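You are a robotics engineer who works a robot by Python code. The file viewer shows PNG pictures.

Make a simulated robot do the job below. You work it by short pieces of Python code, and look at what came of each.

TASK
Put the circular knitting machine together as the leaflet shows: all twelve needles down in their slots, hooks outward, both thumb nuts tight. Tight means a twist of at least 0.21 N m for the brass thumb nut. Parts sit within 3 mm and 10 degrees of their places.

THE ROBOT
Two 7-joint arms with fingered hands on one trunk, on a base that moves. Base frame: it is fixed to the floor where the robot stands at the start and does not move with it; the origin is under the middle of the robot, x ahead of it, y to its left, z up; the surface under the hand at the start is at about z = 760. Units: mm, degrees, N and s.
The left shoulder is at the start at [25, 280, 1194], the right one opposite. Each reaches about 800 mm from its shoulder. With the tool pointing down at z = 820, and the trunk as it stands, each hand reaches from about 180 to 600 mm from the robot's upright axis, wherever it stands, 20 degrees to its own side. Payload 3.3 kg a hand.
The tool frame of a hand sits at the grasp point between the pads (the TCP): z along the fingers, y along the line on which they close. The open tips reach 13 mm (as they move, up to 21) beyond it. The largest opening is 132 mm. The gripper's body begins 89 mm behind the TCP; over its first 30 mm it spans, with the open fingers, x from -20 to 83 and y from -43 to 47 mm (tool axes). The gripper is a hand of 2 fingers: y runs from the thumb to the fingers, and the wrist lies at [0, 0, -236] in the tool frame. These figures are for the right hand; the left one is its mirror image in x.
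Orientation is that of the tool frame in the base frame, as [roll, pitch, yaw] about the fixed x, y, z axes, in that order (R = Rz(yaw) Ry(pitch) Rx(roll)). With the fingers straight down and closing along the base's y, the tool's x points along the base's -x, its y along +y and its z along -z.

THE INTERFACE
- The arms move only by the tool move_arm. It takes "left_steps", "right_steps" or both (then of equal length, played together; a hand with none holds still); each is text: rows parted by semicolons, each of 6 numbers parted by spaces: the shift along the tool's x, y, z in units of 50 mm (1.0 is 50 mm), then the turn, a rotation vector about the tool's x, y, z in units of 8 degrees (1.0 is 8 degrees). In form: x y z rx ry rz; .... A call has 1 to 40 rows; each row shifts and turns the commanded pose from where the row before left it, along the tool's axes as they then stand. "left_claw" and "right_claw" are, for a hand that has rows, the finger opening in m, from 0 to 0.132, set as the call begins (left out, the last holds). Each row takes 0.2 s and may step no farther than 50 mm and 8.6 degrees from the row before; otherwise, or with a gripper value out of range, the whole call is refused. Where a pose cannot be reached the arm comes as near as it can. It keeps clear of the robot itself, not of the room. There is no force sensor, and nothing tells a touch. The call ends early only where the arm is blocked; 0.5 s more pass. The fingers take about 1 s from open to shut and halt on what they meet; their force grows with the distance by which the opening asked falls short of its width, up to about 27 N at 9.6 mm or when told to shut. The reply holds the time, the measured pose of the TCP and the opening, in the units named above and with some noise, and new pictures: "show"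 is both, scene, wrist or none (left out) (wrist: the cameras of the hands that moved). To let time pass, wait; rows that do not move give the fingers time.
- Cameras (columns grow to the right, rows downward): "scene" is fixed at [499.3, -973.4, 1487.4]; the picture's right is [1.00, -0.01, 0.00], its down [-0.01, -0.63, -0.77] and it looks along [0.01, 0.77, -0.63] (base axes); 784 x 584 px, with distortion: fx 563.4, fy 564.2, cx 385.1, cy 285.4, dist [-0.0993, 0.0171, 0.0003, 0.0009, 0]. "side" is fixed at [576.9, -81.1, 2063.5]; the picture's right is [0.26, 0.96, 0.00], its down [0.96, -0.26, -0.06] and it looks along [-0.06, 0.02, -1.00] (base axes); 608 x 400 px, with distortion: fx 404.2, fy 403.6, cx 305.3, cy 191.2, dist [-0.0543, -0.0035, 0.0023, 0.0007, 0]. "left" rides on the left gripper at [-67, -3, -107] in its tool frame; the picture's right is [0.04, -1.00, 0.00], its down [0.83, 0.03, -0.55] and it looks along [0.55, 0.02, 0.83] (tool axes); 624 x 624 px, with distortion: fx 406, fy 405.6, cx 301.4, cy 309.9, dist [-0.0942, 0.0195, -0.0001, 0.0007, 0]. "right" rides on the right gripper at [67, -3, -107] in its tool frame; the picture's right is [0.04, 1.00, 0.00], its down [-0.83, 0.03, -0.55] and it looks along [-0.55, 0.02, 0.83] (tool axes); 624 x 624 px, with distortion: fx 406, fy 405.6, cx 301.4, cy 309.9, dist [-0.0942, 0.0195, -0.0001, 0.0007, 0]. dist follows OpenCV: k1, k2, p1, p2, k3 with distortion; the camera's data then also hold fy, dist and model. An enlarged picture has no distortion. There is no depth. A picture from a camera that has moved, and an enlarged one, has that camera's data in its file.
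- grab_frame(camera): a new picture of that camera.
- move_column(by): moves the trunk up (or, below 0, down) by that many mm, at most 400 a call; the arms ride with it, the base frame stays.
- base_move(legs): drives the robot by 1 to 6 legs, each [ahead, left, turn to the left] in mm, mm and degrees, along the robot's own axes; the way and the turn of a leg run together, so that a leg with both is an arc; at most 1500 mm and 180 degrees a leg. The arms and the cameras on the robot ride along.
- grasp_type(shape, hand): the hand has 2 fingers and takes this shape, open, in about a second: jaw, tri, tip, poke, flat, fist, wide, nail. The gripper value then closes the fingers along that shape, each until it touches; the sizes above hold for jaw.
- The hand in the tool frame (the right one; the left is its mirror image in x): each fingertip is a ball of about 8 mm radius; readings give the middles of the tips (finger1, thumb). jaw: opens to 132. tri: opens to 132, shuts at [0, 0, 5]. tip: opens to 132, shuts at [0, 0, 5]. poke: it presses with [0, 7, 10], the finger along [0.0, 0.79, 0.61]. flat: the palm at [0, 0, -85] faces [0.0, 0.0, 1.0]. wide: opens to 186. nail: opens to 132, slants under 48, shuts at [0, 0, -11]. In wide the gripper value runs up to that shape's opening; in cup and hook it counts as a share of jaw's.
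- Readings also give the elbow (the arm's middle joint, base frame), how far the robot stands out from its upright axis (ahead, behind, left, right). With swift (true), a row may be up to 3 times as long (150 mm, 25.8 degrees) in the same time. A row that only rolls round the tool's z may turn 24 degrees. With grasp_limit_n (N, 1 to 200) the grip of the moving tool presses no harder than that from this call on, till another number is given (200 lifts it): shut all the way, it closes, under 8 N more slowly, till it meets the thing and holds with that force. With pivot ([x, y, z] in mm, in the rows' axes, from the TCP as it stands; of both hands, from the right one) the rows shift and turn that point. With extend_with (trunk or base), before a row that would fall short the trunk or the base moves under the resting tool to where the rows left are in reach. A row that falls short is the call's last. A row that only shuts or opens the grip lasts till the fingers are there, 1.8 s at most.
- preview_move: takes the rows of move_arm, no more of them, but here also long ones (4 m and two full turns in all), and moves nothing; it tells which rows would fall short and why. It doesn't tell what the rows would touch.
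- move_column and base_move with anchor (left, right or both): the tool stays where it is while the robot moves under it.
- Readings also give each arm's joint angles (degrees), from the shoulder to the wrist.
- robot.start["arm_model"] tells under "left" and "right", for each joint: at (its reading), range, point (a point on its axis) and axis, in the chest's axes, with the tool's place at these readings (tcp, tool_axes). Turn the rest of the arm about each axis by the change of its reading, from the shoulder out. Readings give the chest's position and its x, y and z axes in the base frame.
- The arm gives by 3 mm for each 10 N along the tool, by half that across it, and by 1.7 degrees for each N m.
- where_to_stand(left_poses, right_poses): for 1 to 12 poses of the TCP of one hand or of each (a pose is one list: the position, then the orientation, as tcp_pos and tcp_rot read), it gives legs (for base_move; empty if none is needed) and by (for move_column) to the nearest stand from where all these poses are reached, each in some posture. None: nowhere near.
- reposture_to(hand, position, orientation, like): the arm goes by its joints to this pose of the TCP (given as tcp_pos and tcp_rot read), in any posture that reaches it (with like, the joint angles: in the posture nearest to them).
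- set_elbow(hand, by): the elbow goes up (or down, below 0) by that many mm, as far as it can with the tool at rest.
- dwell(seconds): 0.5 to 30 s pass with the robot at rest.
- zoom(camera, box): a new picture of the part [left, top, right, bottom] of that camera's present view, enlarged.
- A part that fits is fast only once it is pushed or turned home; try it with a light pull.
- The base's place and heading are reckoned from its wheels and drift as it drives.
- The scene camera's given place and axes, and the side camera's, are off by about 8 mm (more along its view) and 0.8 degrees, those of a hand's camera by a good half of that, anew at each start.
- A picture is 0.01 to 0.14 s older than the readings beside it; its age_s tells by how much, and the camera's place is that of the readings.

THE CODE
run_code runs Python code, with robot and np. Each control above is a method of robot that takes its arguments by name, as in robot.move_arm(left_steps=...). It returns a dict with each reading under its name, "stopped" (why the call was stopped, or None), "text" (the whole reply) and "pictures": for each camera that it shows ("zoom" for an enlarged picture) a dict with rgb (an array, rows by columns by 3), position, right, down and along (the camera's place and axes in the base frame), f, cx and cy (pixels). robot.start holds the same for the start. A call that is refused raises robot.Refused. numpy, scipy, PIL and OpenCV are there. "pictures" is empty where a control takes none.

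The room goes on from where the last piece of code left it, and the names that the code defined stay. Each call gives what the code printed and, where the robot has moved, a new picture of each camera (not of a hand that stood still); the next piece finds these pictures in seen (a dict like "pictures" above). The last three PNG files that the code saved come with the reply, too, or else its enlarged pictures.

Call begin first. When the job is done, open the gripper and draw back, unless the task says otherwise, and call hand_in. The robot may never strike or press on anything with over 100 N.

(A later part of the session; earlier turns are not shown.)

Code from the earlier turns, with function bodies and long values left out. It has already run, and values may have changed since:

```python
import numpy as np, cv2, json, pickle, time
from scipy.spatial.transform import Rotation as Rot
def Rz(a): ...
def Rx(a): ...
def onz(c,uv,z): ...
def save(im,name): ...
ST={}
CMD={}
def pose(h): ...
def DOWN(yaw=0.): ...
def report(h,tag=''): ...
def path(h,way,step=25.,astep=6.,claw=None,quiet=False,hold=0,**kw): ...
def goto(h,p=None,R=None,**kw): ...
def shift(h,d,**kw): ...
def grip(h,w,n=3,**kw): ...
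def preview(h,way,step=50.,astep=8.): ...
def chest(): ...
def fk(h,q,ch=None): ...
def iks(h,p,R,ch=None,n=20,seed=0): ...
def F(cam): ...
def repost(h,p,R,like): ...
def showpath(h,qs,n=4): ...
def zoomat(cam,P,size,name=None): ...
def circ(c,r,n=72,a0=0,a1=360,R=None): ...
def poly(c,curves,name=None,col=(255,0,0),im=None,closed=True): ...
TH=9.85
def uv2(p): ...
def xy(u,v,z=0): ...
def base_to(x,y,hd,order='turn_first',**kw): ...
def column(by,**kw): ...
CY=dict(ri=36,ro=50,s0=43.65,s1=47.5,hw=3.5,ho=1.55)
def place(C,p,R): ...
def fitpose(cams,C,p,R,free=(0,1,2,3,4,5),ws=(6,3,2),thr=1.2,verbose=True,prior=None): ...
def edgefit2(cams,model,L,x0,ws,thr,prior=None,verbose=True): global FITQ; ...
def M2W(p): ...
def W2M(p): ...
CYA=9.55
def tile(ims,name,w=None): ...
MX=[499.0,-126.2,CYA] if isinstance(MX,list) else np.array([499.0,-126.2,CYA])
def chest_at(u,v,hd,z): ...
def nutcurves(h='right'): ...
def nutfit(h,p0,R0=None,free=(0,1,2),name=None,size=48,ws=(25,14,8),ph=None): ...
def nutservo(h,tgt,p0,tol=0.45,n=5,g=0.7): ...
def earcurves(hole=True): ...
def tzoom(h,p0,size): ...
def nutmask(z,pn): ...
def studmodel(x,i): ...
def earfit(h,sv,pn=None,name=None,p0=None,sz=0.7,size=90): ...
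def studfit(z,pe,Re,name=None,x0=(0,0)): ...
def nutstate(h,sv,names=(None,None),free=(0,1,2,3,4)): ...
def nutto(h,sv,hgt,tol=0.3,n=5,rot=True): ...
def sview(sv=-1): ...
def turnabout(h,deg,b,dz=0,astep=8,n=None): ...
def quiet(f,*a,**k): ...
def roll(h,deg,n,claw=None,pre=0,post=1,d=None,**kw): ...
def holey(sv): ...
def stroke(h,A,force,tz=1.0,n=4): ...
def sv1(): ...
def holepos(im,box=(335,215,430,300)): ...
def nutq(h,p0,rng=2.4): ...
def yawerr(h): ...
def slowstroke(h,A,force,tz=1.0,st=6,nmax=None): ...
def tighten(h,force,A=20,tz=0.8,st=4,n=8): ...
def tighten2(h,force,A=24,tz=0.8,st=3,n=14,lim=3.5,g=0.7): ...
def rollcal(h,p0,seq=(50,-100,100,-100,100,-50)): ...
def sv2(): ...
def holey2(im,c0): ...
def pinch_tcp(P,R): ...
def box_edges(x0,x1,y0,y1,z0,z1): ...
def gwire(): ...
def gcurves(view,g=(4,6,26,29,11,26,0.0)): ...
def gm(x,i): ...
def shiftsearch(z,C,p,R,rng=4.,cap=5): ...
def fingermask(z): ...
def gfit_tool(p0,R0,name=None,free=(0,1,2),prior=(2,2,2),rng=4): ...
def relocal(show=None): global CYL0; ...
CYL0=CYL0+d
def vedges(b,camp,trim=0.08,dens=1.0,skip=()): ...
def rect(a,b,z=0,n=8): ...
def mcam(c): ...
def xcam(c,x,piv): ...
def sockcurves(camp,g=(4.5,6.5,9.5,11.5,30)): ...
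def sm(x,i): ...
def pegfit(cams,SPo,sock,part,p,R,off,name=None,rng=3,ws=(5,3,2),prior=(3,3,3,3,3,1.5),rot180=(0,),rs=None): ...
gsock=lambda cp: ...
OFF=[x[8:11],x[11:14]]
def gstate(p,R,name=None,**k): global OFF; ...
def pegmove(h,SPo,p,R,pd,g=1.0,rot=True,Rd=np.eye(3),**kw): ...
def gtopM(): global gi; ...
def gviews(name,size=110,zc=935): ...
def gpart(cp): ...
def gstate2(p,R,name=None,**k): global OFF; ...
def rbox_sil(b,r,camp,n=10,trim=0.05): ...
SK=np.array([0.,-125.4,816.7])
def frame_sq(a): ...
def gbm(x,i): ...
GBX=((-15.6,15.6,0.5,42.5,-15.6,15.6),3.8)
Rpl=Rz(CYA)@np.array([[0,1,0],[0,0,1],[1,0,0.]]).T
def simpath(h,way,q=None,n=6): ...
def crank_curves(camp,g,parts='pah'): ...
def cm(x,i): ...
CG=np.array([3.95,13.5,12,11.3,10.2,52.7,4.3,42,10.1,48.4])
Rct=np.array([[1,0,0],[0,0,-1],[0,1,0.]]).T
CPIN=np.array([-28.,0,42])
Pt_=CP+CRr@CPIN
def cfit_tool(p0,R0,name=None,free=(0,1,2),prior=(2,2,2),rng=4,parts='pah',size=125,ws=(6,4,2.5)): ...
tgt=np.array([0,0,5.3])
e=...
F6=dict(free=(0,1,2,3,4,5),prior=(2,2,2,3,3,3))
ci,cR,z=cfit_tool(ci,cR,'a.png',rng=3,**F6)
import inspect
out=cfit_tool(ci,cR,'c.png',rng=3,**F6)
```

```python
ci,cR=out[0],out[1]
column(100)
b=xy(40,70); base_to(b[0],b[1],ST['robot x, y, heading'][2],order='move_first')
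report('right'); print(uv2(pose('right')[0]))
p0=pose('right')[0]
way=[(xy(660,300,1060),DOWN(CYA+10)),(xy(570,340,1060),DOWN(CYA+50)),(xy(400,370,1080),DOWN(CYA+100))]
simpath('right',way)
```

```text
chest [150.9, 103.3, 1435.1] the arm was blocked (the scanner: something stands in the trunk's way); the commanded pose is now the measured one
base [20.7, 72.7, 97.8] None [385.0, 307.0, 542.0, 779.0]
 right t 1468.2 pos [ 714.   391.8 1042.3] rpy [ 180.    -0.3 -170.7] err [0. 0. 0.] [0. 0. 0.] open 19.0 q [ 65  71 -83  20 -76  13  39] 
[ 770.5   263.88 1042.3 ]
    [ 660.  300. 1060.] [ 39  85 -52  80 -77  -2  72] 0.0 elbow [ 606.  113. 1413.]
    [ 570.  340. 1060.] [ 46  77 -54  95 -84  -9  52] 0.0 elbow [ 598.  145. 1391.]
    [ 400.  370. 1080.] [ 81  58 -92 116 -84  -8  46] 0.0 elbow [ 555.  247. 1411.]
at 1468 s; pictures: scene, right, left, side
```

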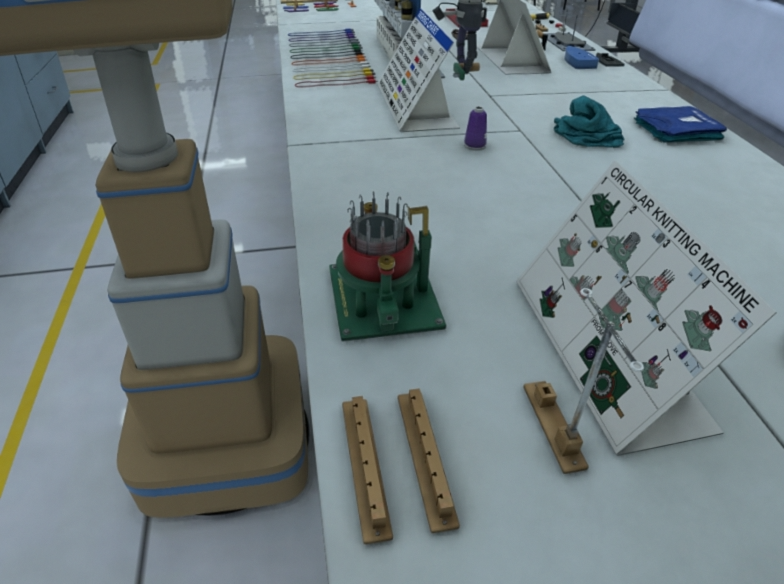

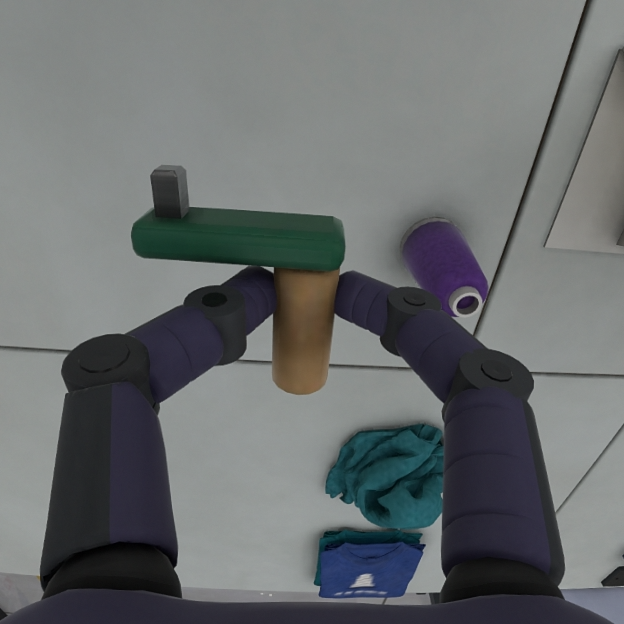

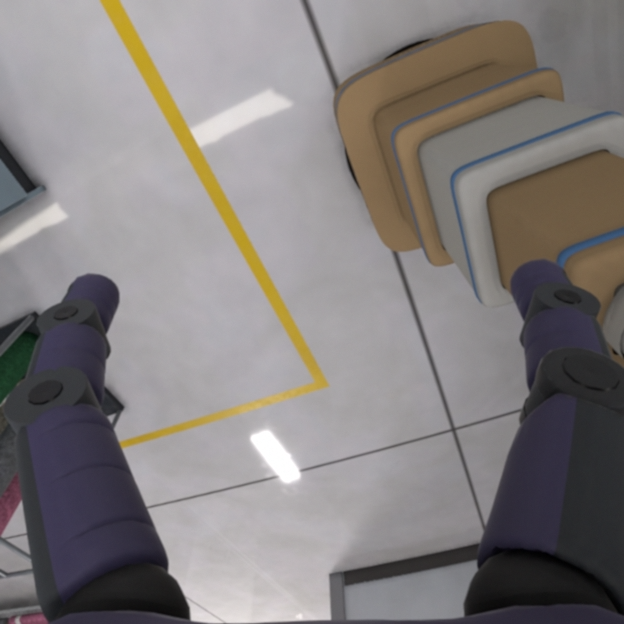

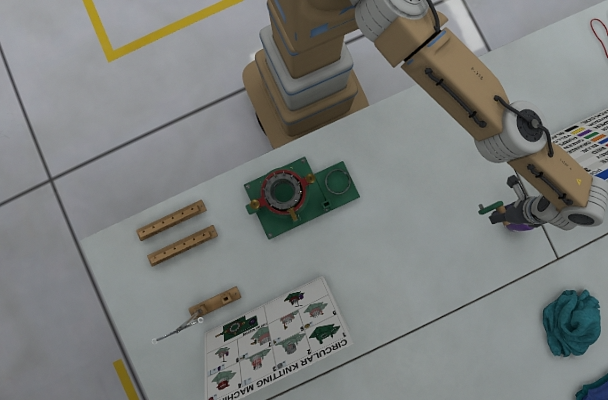

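```python
way=[(xy(720,320,1040),DOWN(CYA+20)),(xy(620,380,1040),DOWN(CYA+55)),(xy(500,400,1045),DOWN(CYA+80)),(xy(380,390,1060),DOWN(CYA+100))]
simpath('right',way); print(preview('right',way))
```

```text
[ 720.  320. 1040.] [ 60  72 -71  42 -77   1  37] 0.0 elbow [ 589.  175. 1390.]
    [ 620.  380. 1040.] [ 61  69 -70  67 -80  -6  29] 0.0 elbow [ 583.  188. 1386.]
    [ 500.  400. 1045.] [ 63  63 -72  90 -84 -12  33] 0.0 elbow [ 568.  215. 1377.]
    [ 380.  390. 1060.] [ 76  52 -88 110 -84 -11  45] 0.0 elbow [ 535.  268. 1392.]
every row is in reach
right fingertips at the last pose, as now bent (base frame): [[293.0, 445.0, 1055.0], [322.0, 455.0, 1055.0]]
at 1468 s; pictures: scene, side
```

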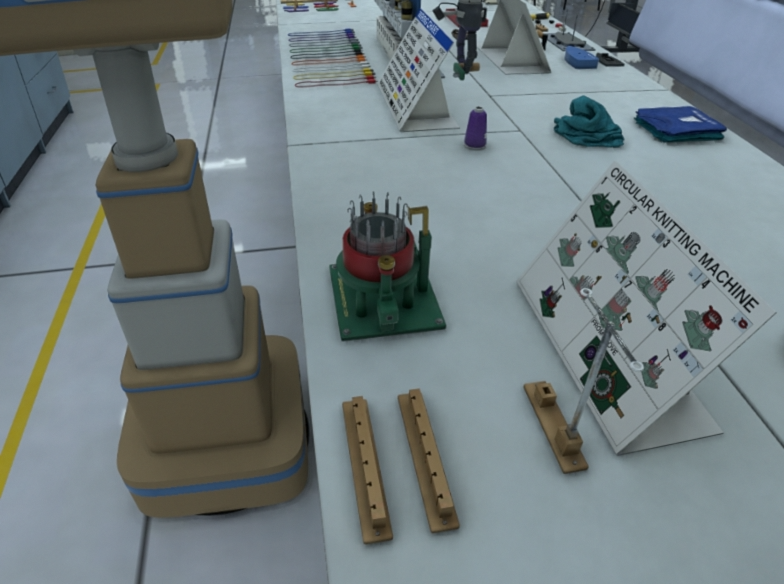

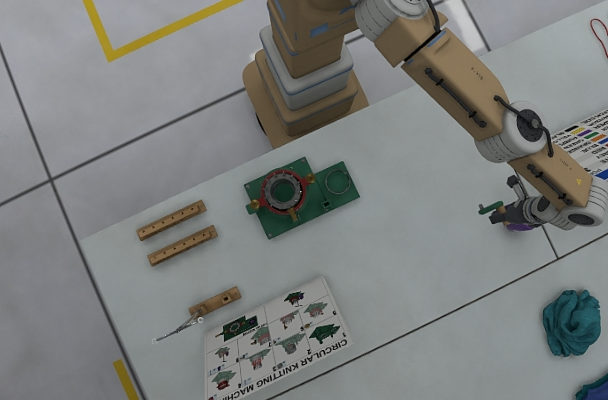

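```python
path('right',way,step=20,astep=5)
c=F('scene')
for uv in [(70,100),(0,190),(100,365),(140,125)]:
    print(uv, uv2(onz(c,np.array(uv,float),0)))
print(Rpl, SK, MX, CYL0, CYA)
```

```text
right t 1474.5 pos [ 307.4  450.8 1058.7] rpy [-179.9    0.1  -70.5] err [-0.28  1.54 -1.3 ] [ 0.13 -0.06 -0.05] open 17.5 q [  92   51 -111  113  -72   -6   49] 
(70, 100) [-1261.95  3333.39     0.  ]
(0, 190) [-1310.51  1969.73     0.  ]
(100, 365) [-445.6   483.28    0.  ]
(140, 125) [-637.02 2700.06    0.  ]
[[-0.17  0.    0.99]
 [ 0.99  0.    0.17]
 [ 0.    1.    0.  ]] [   0.  -125.4  816.7] [ 500.68 -127.27    9.55] [ 500.68 -127.27  923.  ] 9.55
at 1475 s; pictures: scene, right, side
```

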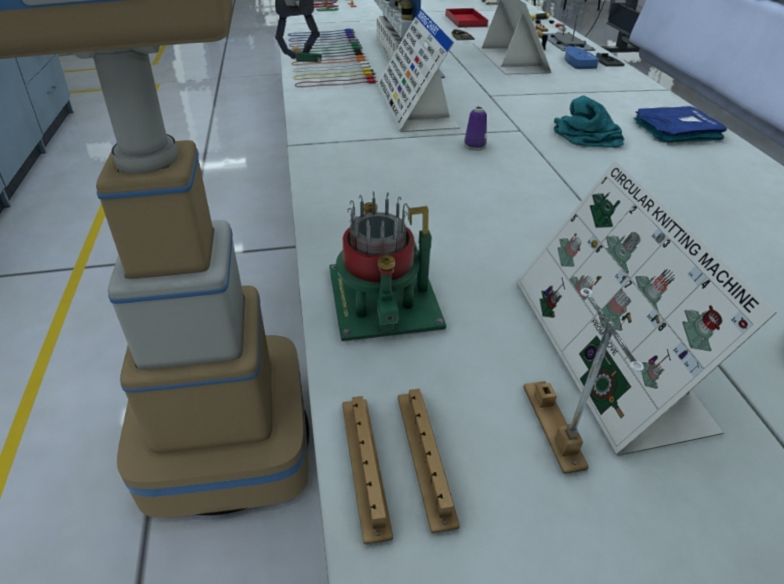

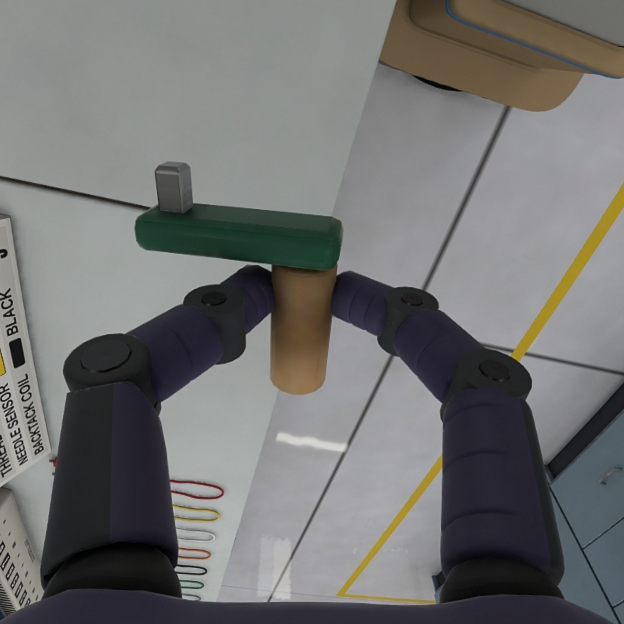

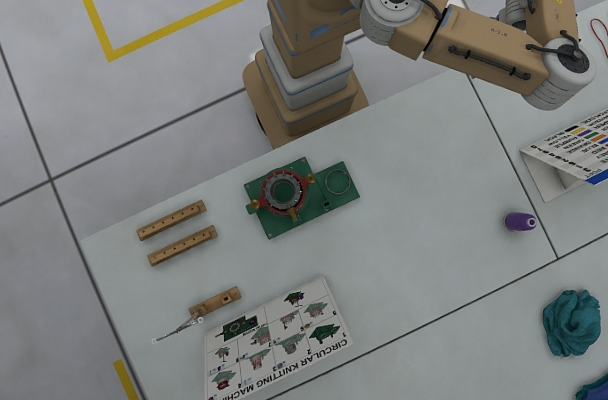

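```python
out=cfit_tool(ci,cR,'c.png',rng=4,**F6); print(ST['right_fingertips'],ST['right_opening'])
```

```text
crank in tool [ 27.54 -44.17   6.14] pinch point [-0.15 -2.22  1.52] turn [-5.36 -1.43 -0.34] [106.   188.     0.37]
[[-0.5, 14.0, 4.2], [-0.3, -18.1, 3.4]] 17.5
at 1475 s; pictures: c.png
```

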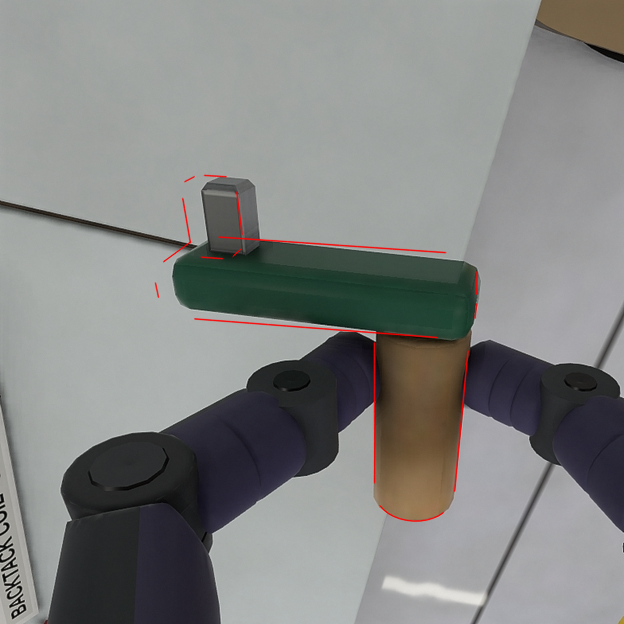

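```python
def crank_search(z,ci,cR,angs=range(-30,31,4)):
    res=[]
    for a in angs:
        hp=ci+cR@np.array([-26,0,42.]); R=Rx(a)@cR; p=hp-R@np.array([-26,0,42.])
        C=crank_curves(R.T@(z['position']-p),CG)
        try:
            p2,R2=fitpose([z],C,p,R,free=(0,1,2,3,4,5),ws=(6,3,2),prior=[2,2,2,3,3,3],verbose=False)
            res.append((FITQ[0],a,p2,R2))
        except Exception as e: pass
    res.sort(key=lambda t:-t[0]); return res
z=out[2]
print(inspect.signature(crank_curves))
res=crank_search(z,ci,cR)
for r in res[:5]: print(r[0],r[1],r[2].round(1),Rot.from_matrix(r[3]@Rct.T).as_rotvec(degrees=True).round(1))
p,R=res[0][2:]; save(poly(z,place(crank_curves(R.T@(z['position']-p),CG),p,R),closed=False),'c.png')
```

```text
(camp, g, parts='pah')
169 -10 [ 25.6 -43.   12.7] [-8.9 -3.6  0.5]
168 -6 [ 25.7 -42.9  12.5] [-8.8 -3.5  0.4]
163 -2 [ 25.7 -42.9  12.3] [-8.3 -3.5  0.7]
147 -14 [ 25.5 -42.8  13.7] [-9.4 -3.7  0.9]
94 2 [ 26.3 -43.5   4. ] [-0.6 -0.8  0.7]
at 1475 s; pictures: c.png
```

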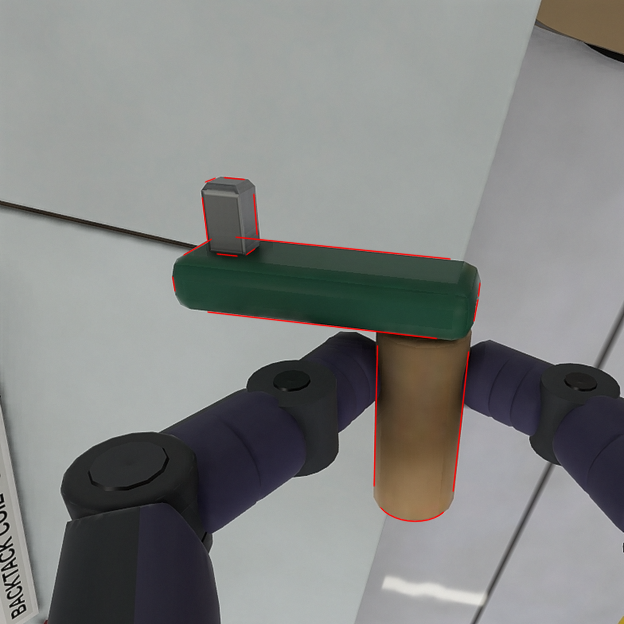

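```python
ci,cR=res[1][2:]
b=xy(-150,-110); base_to(b[0],b[1],TH,order='move_first'); report('right')
q0=ST['right_joint angles']
showpath('right',[q0,[70,35,-50,85,-60,-45,10],[35,10,6,95,-41,-58,50],[15,2,-8,67,7,8,5]])
print()
showpath('right',[q0,[26,5,-38,60,33,20,36]],n=8)
```

```text
base [-130.7, -135.0, 11.2] None [392.0, 301.0, 543.0, 561.0]
 right t 1480.1 pos [ 262.3 -400.  1058.1] rpy [-179.9    0.1 -157.4] err [0. 0. 0.] [0. 0. 0.] open 17.6 q [  92   51 -111  113  -72   -7   49] 
[ 86.  47. -96. 106. -69. -16.  39.] tcp [ 355. -328. 1098.] z [ 0.27  0.15 -0.95] elb [ 197. -556. 1418.] wr [ 291. -363. 1323.]
[ 81.  43. -80.  99. -66. -26.  30.] tcp [ 435. -275. 1156.] z [ 0.49  0.26 -0.83] elb [ 206. -538. 1402.] wr [ 319. -335. 1353.]
[ 76.  39. -65.  92. -63. -35.  20.] tcp [ 500. -254. 1218.] z [ 0.66  0.29 -0.69] elb [ 211. -522. 1385.] wr [ 344. -322. 1382.]
[ 70.  35. -50.  85. -60. -45.  10.] tcp [ 550. -269. 1264.] z [ 0.77  0.24 -0.59] elb [ 212. -507. 1365.] wr [ 368. -325. 1404.]
[ 61.  29. -36.  88. -55. -48.  20.] tcp [ 546. -222. 1286.] z [ 0.78  0.36 -0.51] elb [ 207. -484. 1327.] wr [ 360. -306. 1406.]
[ 52.  22. -22.  90. -50. -52.  30.] tcp [ 546. -211. 1300.] z [ 0.8   0.41 -0.43] elb [ 194. -462. 1288.] wr [ 356. -308. 1402.]
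[ 44.  16.  -8.  92. -46. -55.  40.] tcp [ 550. -235. 1294.] z [ 0.83  0.4  -0.39] elb [ 171. -442. 1250.] wr [ 353. -328. 1386.]
[ 35.  10.   6.  95. -41. -58.  50.] tcp [ 550. -288. 1259.] z [ 0.86  0.32 -0.41] elb [ 140. -423. 1215.] wr [ 348. -364. 1355.]
[ 30.   8.   2.  88. -29. -42.  39.] tcp [ 560. -254. 1222.] z [ 0.86  0.41 -0.3 ] elb [ 119. -416. 1198.] wr [ 357. -351. 1294.]
[ 25.   6.  -1.  81. -17. -25.  28.] tcp [ 564. -245. 1181.] z [ 0.9   0.4  -0.19] elb [  97. -408. 1183.] wr [ 352. -340. 1227.]
[20.  4. -4. 74. -5. -8. 16.] tcp [ 557. -256. 1137.] z [ 0.94  0.32 -0.09] elb [  73. -401. 1170.] wr [ 334. -330. 1159.]
[15.  2. -8. 67.  7.  8.  5.] tcp [ 532. -277. 1094.] z [0.98 0.2  0.  ] elb [  48. -393. 1160.] wr [ 300. -324. 1093.]

[  84.   46. -102.  106.  -59.   -3.   47.] tcp [ 280. -279. 1059.] z [ 0.01  0.31 -0.95] elb [ 200. -549. 1404.] wr [ 278. -351. 1284.]
[ 76.  40. -93. 100. -46.   0.  46.] tcp [ 297. -163. 1086.] z [ 0.02  0.6  -0.8 ] elb [ 207. -523. 1372.] wr [ 293. -304. 1276.]
[ 67.  34. -83.  93. -32.   3.  44.] tcp [ 318.  -70. 1136.] z [ 0.05  0.83 -0.56] elb [ 207. -498. 1337.] wr [ 306. -265. 1269.]
[ 59.  28. -74.  87. -19.   7.  43.] tcp [ 353.  -13. 1196.] z [ 0.14  0.95 -0.27] elb [ 198. -473. 1302.] wr [ 319. -238. 1260.]
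[ 51.  22. -65.  80.  -6.  10.  41.] tcp [ 401.    1. 1248.] z [0.3  0.95 0.02] elb [ 182. -449. 1266.] wr [ 330. -225. 1244.]
[ 42.  17. -56.  73.   7.  13.  39.] tcp [ 458.  -30. 1272.] z [0.51 0.83 0.24] elb [ 159. -427. 1234.] wr [ 337. -225. 1216.]
[ 34.  11. -47.  67.  20.  17.  38.] tcp [ 505.  -97. 1255.] z [0.73 0.59 0.35] elb [ 128. -406. 1205.] wr [ 333. -237. 1174.]
[ 26.   5. -38.  60.  33.  20.  36.] tcp [ 524. -189. 1198.] z [0.9  0.29 0.34] elb [  93. -386. 1181.] wr [ 312. -257. 1119.]
at 1480 s; pictures: scene, right, left, side
```

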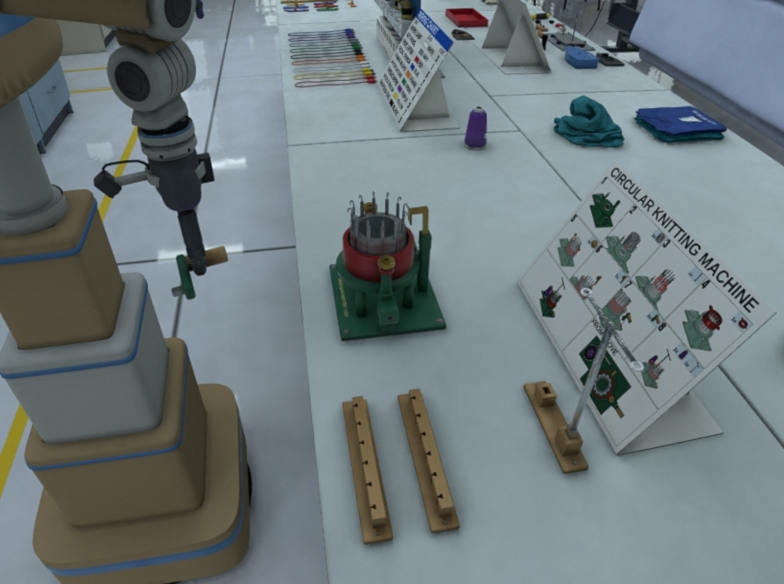

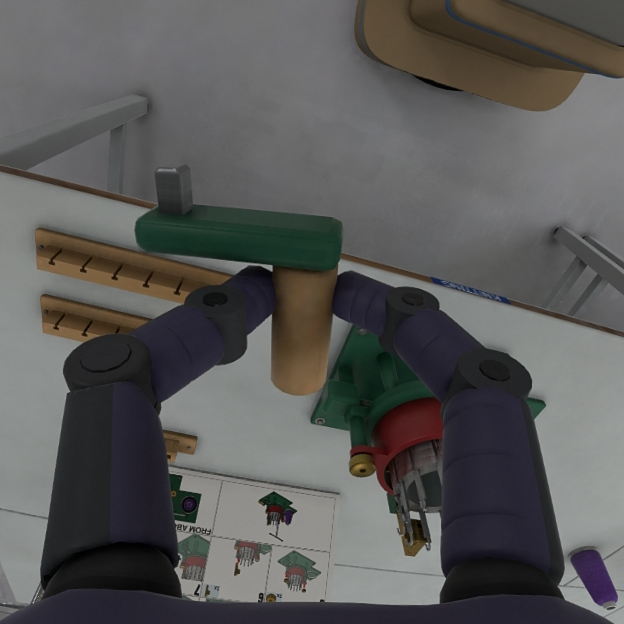

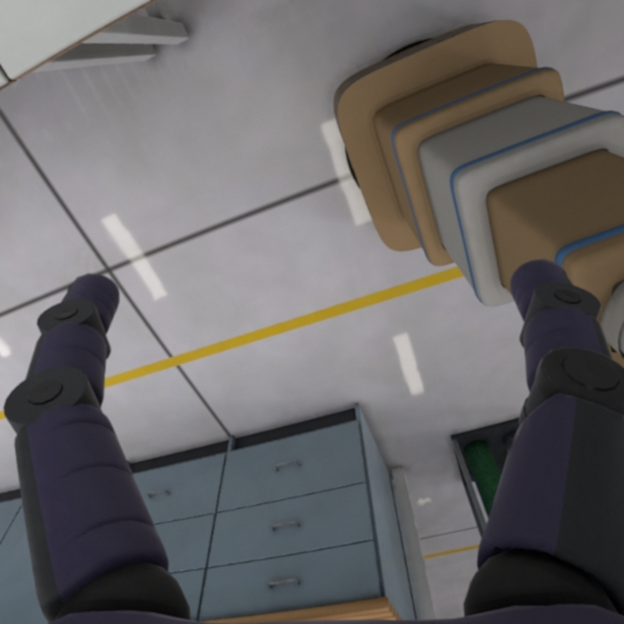

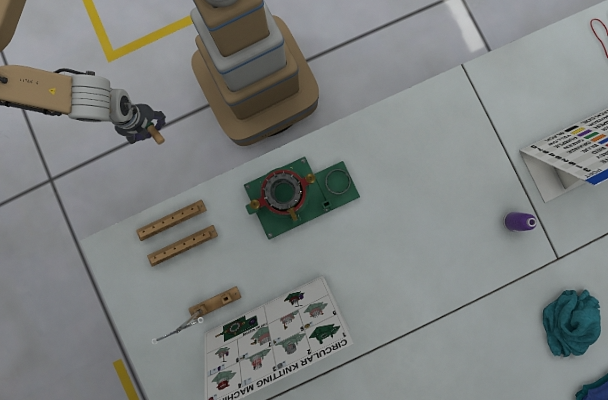

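```python
for w in [[70,35,-50,85,-60,-45,10],[35,10,6,95,-41,-58,50],[18,3,-8,75,5,4,8]]:
    if not repost('right',*fk('right',w),list(w)): break
out=cfit_tool(ci,cR,'c.png',rng=3,**F6); print(ST['right_fingertips'],ST['right_opening'])
```

```text
right t 1482.7 pos [ 550.4 -269.7 1263.7] rpy [ 179.9   53.7 -163. ] err [ 0.03 -0.63 -0.2 ] [ 0.17  0.05 -0.01] open 17.7 q [ 70  35 -49  86 -62 -46  11] 
 right t 1484.8 pos [ 551.3 -286.4 1260.7] rpy [114.9 -15.8 103.6] err [ 0.54 -0.13  1.09] [-0.14 -0.09  0.22] open 17.7 q [ 47  39 -32  97 -36 -45  89] 
refused it found no way there; nothing moved
  crank in tool [ 24.95 -42.51  12.82] pinch point [-2.95 -1.25  4.67] turn [-8.57 -3.9   0.25] [163.   188.     0.56]
[[-0.5, 14.0, 4.2], [-0.3, -16.1, 3.5]] 17.7
at 1485 s; pictures: scene, right, side, c.png
```

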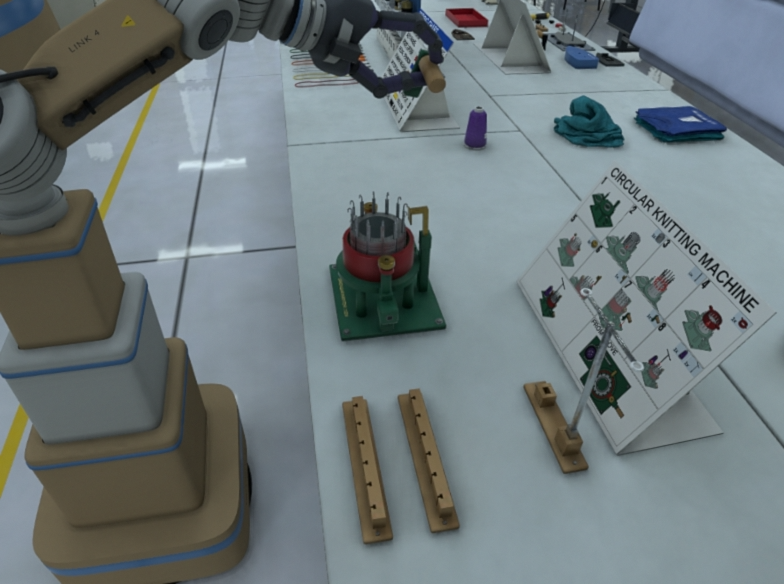

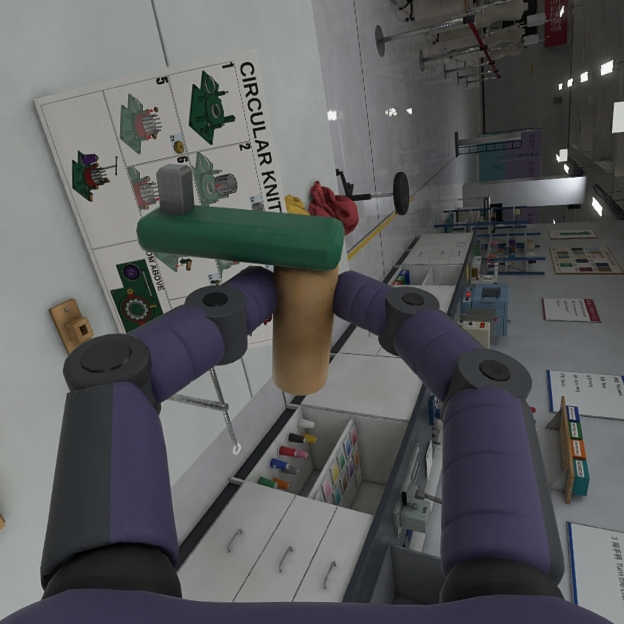

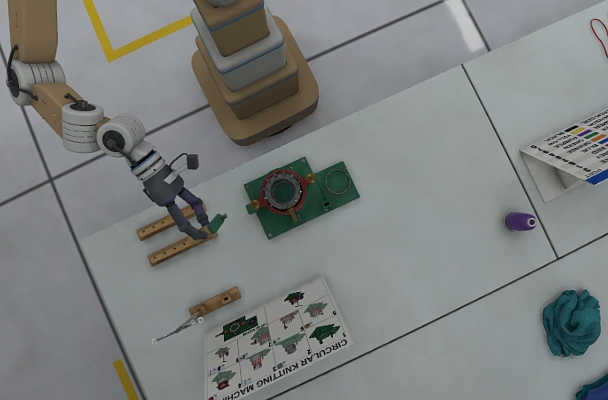

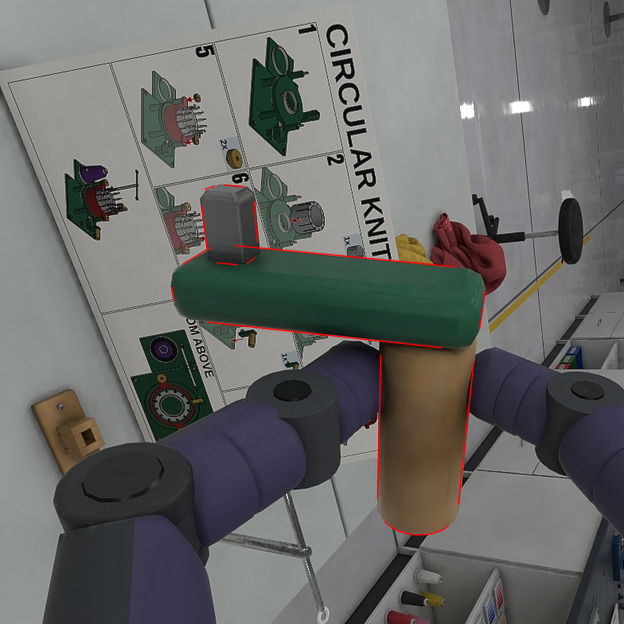

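```python
ci,cR=out[0],out[1]
Rw=Rpl@Rct@cR.T
print(Rw)
way=[(M2W([-5,-220,1100]),Rw)]
simpath('right',way); print(preview('right',way))
print(chest())
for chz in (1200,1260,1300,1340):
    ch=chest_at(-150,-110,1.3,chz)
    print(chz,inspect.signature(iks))
```

```text
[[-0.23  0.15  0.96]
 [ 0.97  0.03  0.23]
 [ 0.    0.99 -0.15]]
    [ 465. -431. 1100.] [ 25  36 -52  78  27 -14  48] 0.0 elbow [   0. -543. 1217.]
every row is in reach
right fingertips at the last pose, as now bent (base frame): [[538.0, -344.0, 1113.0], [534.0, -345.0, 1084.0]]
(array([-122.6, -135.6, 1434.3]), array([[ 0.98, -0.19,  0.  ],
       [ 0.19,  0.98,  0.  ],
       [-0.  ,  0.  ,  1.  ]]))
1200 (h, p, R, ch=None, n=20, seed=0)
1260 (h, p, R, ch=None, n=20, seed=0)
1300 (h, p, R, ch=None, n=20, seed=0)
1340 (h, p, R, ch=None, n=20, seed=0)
at 1485 s; pictures: scene, side
```

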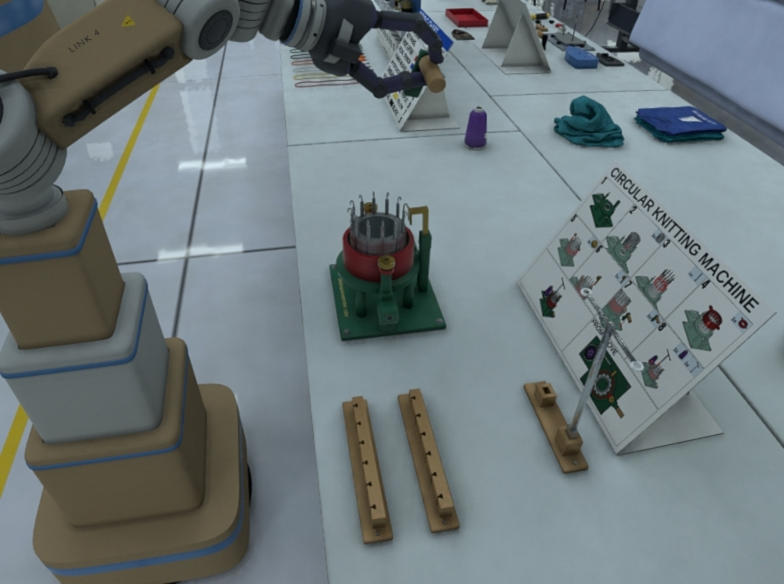

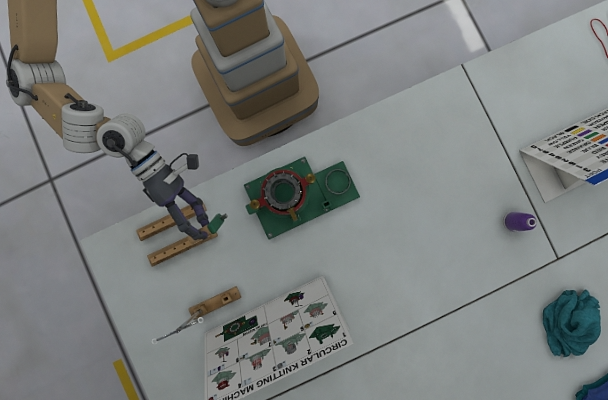

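```python
path('right',way,step=20,astep=4)
print(ST['right_elbow'])
```

```text
right t 1488.0 pos [ 532.8 -344.9 1099.9] rpy [ 98.7   0.3 103.6] err [ 0.55  0.15 -0.1 ] [-0.36  0.04  0.14] open 17.7 q [ 24  37 -51  79  26 -14  47] 
[92.2, -538.3, 1218.1]
at 1488 s; pictures: scene, right, side
```

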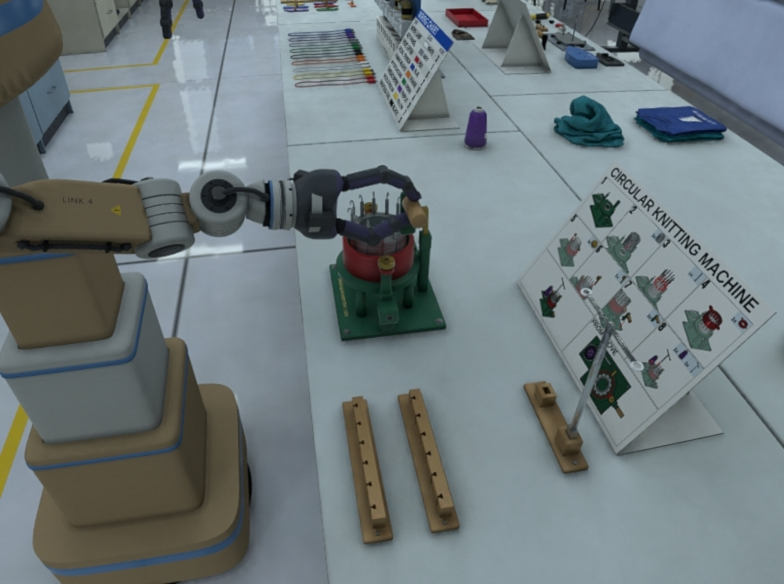

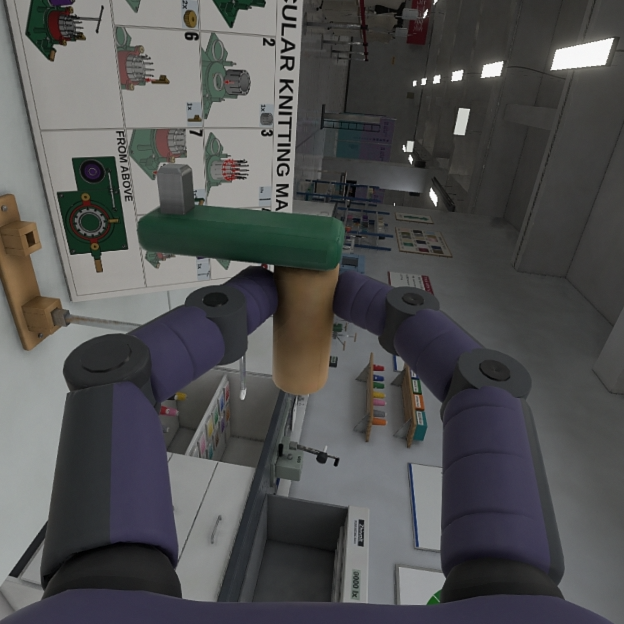

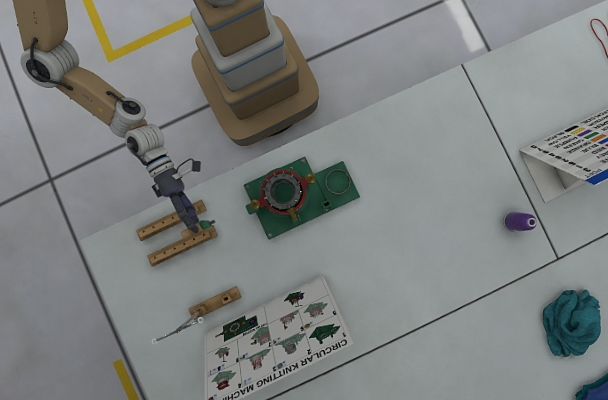

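```python
print(CG,GBX,OFF)
pt,Rt=pose('right'); pc=pt+Rt@ci; Rc=Rt@cR
ims=[]
for cam in ['scene','side']:
    z=zoomat(cam,pc,160)
    ims.append(poly(z,place(crank_curves(Rc.T@(z['position']-pc),CG),pc,Rc),closed=False))
    z=zoomat(cam,M2W([0,-60,860]),260)
    C=[circ(CYL0,CY['ri'],60),circ(CYL0,CY['ro'],60)]
    ims.append(poly(z,C,closed=False))
save(np.vstack([np.hstack([i[:400,:600] if i.shape[0]<500 else i[92:492,92:692] for i in ims[:2]]),np.hstack([i[:400,:600] for i in ims[2:]])]),'c.png')
```

```text
[ 3.95 13.5  12.   11.3  10.2  52.7   4.3  42.   10.1  48.4 ] ((-15.6, 15.6, 0.5, 42.5, -15.6, 15.6), 3.8) [array([-1.67, -0.8 ,  1.82]), array([ -6.53, -14.17,  14.76])]
at 1488 s; pictures: c.png
```

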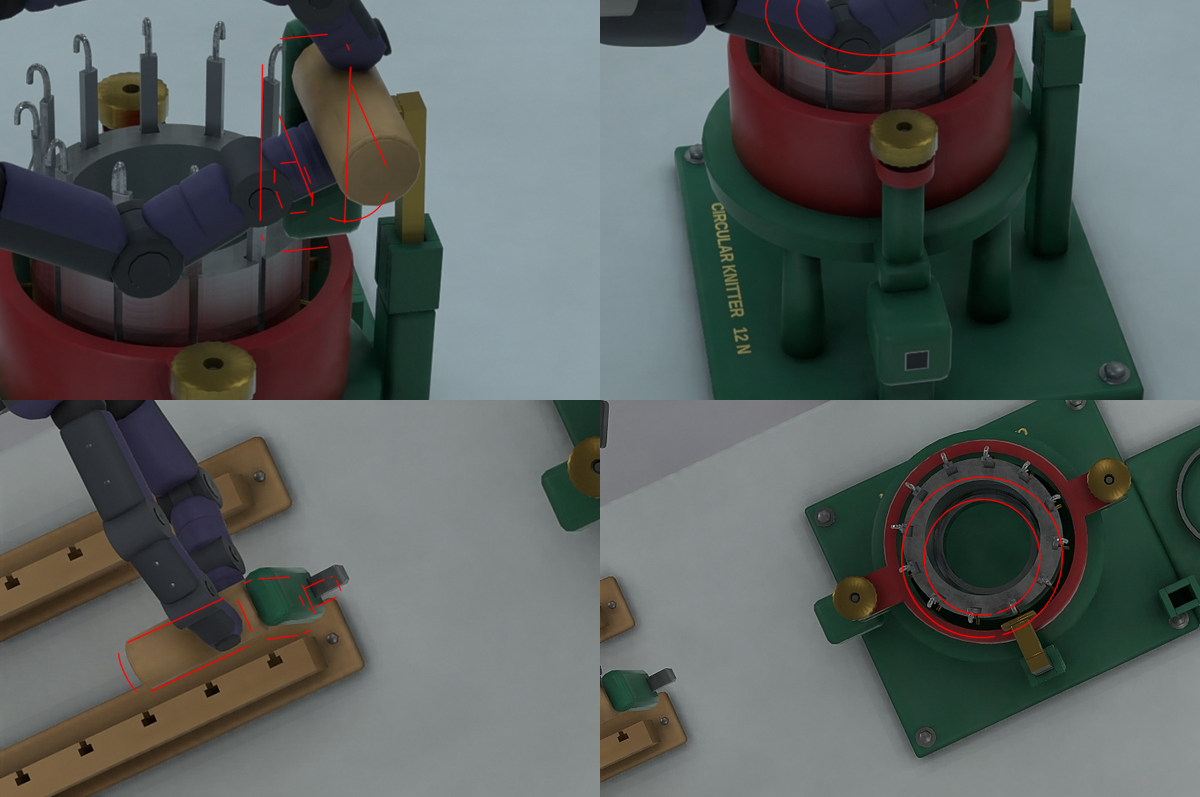

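```python
column(-200); report('right')
goto('right',M2W([-12,-210,870]),Rw,step=12)
print(W2M(pose('right')[0]))
```

```text
chest [-119.2, -135.3, 1233.7] None
 right t 1490.9 pos [ 532.6 -344.2  901.2] rpy [ 98.8   0.3 103.6] err [0. 0. 0.] [0. 0. 0.] open 17.7 q [ 14  25 -23  82  10 -10  29] 
 right t 1491.9 pos [ 523.4 -336.1  871. ] rpy [ 98.6  -0.3 103.5] err [-0.29  0.25  1.  ] [0.25 0.08 0.04] open 17.7 q [ 13  22 -24  76  13  -5  28] 
[ -12.24 -209.7   871.  ]
at 1492 s; pictures: scene, right, left, side
```

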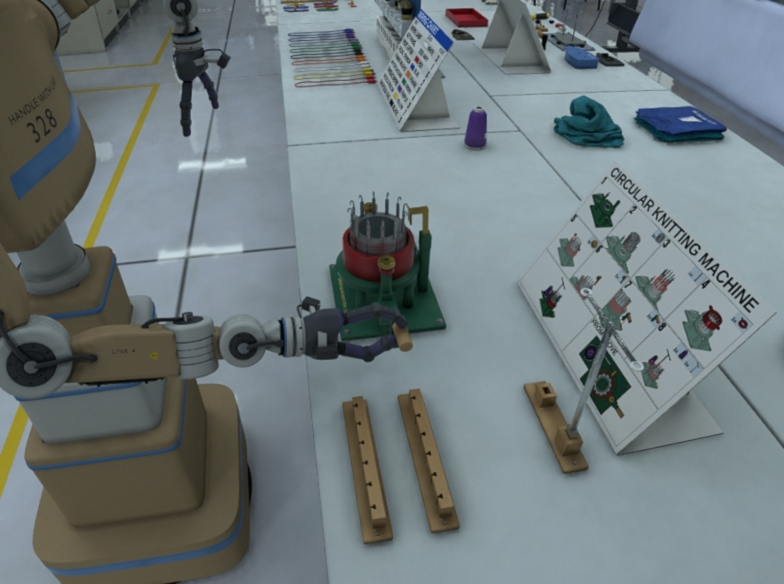

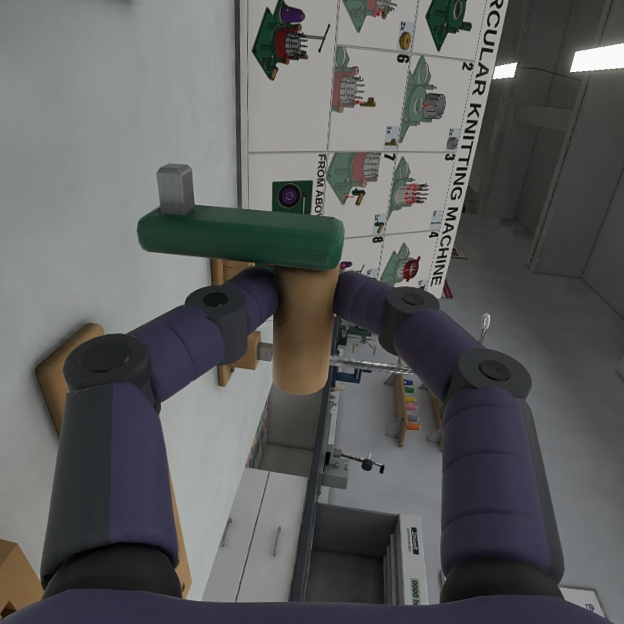

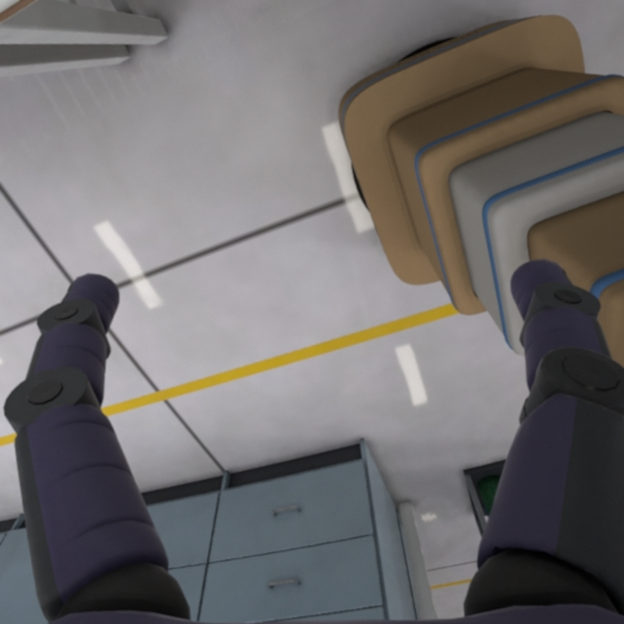

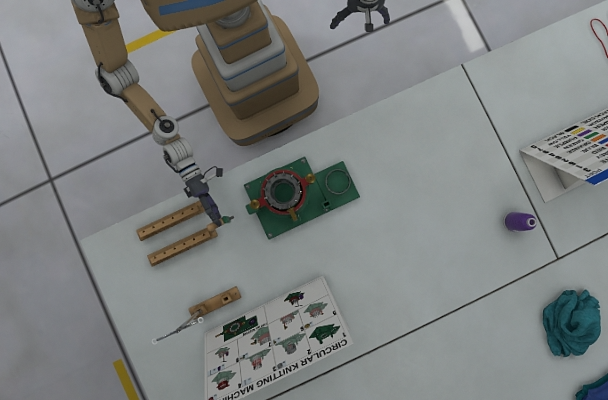

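```python
out=cfit_tool(ci,cR,None,rng=3,**F6); ci,cR=out[0],out[1]
pt,Rt=pose('right'); pc=pt+Rt@ci; Rc=Rt@cR
print('crank in M',W2M(pc)-SK)
ims=[]
for cam in ['scene','side']:
    z=zoomat(cam,(pc+M2W(SK))/2,200)
    C=place(crank_curves(Rc.T@(z['position']-pc),CG),pc,Rc)+place(frame_sq(5.3),M2W(SK),Rz(CYA))+place(rbox_sil(*GBX,W2M(z['position'])-SK),M2W(SK),Rz(CYA))
    ims.append(poly(z,C,closed=False))
tile(ims,'c.png')
```

```text
crank in tool [ 25.06 -42.49  12.92] pinch point [-2.58 -1.09  4.6 ] turn [-9.06 -3.51 -0.13] [183.   188.     0.35]
crank in M [ -7.58 -58.63  10.49]
at 1492 s; pictures: c.png
```

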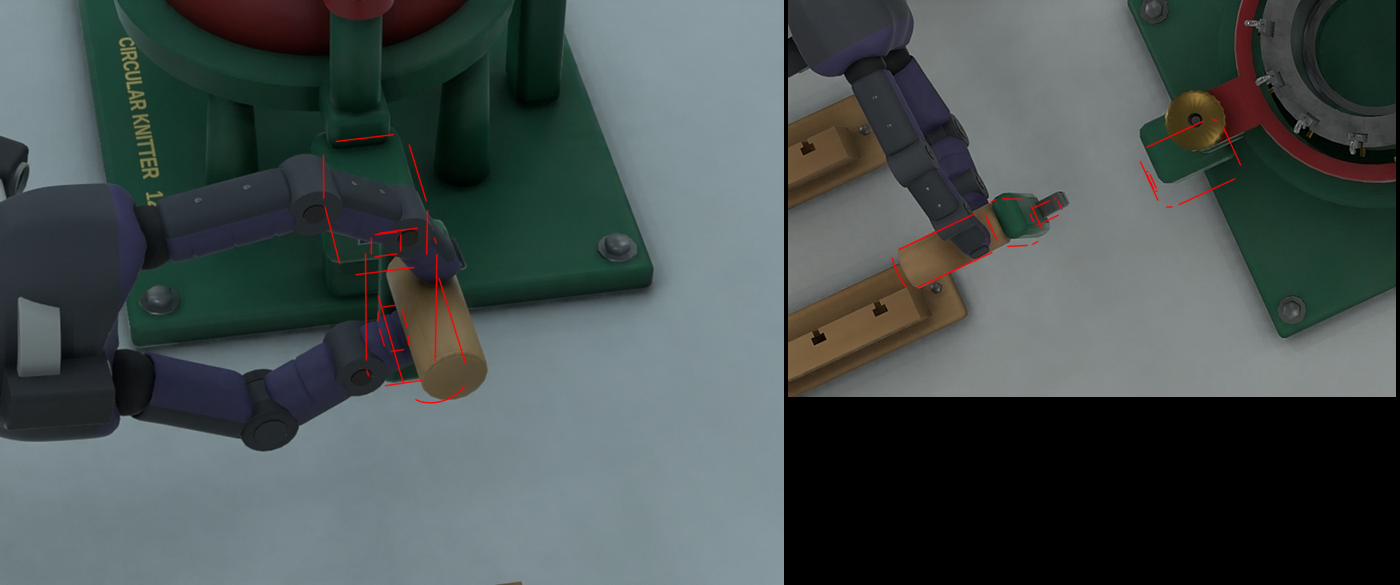

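```python
d=Rz(CYA)@np.array([-8,0,0.]); CYL0=CYL0+d; MX[:2]+=d[:2]
Rw=Rpl@Rct@cR.T
tgt=M2W(SK+[0,-30,0])-Rw@ci
print(W2M(tgt))
goto('right',tgt,Rw,step=8)
def look3(size=110):
    pt,Rt=pose('right'); pc=pt+Rt@ci; Rc=Rt@cR
    cams=[mcam(zoomat(cam,M2W(SK+[0,-12,12])+o,s)) for cam,s,o in [('right',size,0),('scene',150,np.array([4,0,0])),('side',150,np.array([0,0,0]))]]
    return cams,W2M(pc)-SK,Rz(-CYA)@Rc
cams,p,R=look3()
print(p)
tile([poly(c,place(crank_curves(R.T@(c['position']-SK-p),CG),SK+p,R)+place(frame_sq(5.3)+rbox_sil(*GBX,c['position']-SK),SK,np.eye(3)),closed=False)[:,:620] for c in cams],'c.png')
```

```text
[  -4.52 -181.1   860.51]
 right t 1493.1 pos [ 519.8 -308.6  859.5] rpy [ 98.6  -0.7 103.1] err [ 1.42 -0.66 -1.01] [ 0.39 -0.38  0.06] open 17.7 q [ 14  18 -26  74  16  -4  25] 
[  1.59 -30.64  -0.83]
at 1493 s; pictures: scene, right, side, c.png
```

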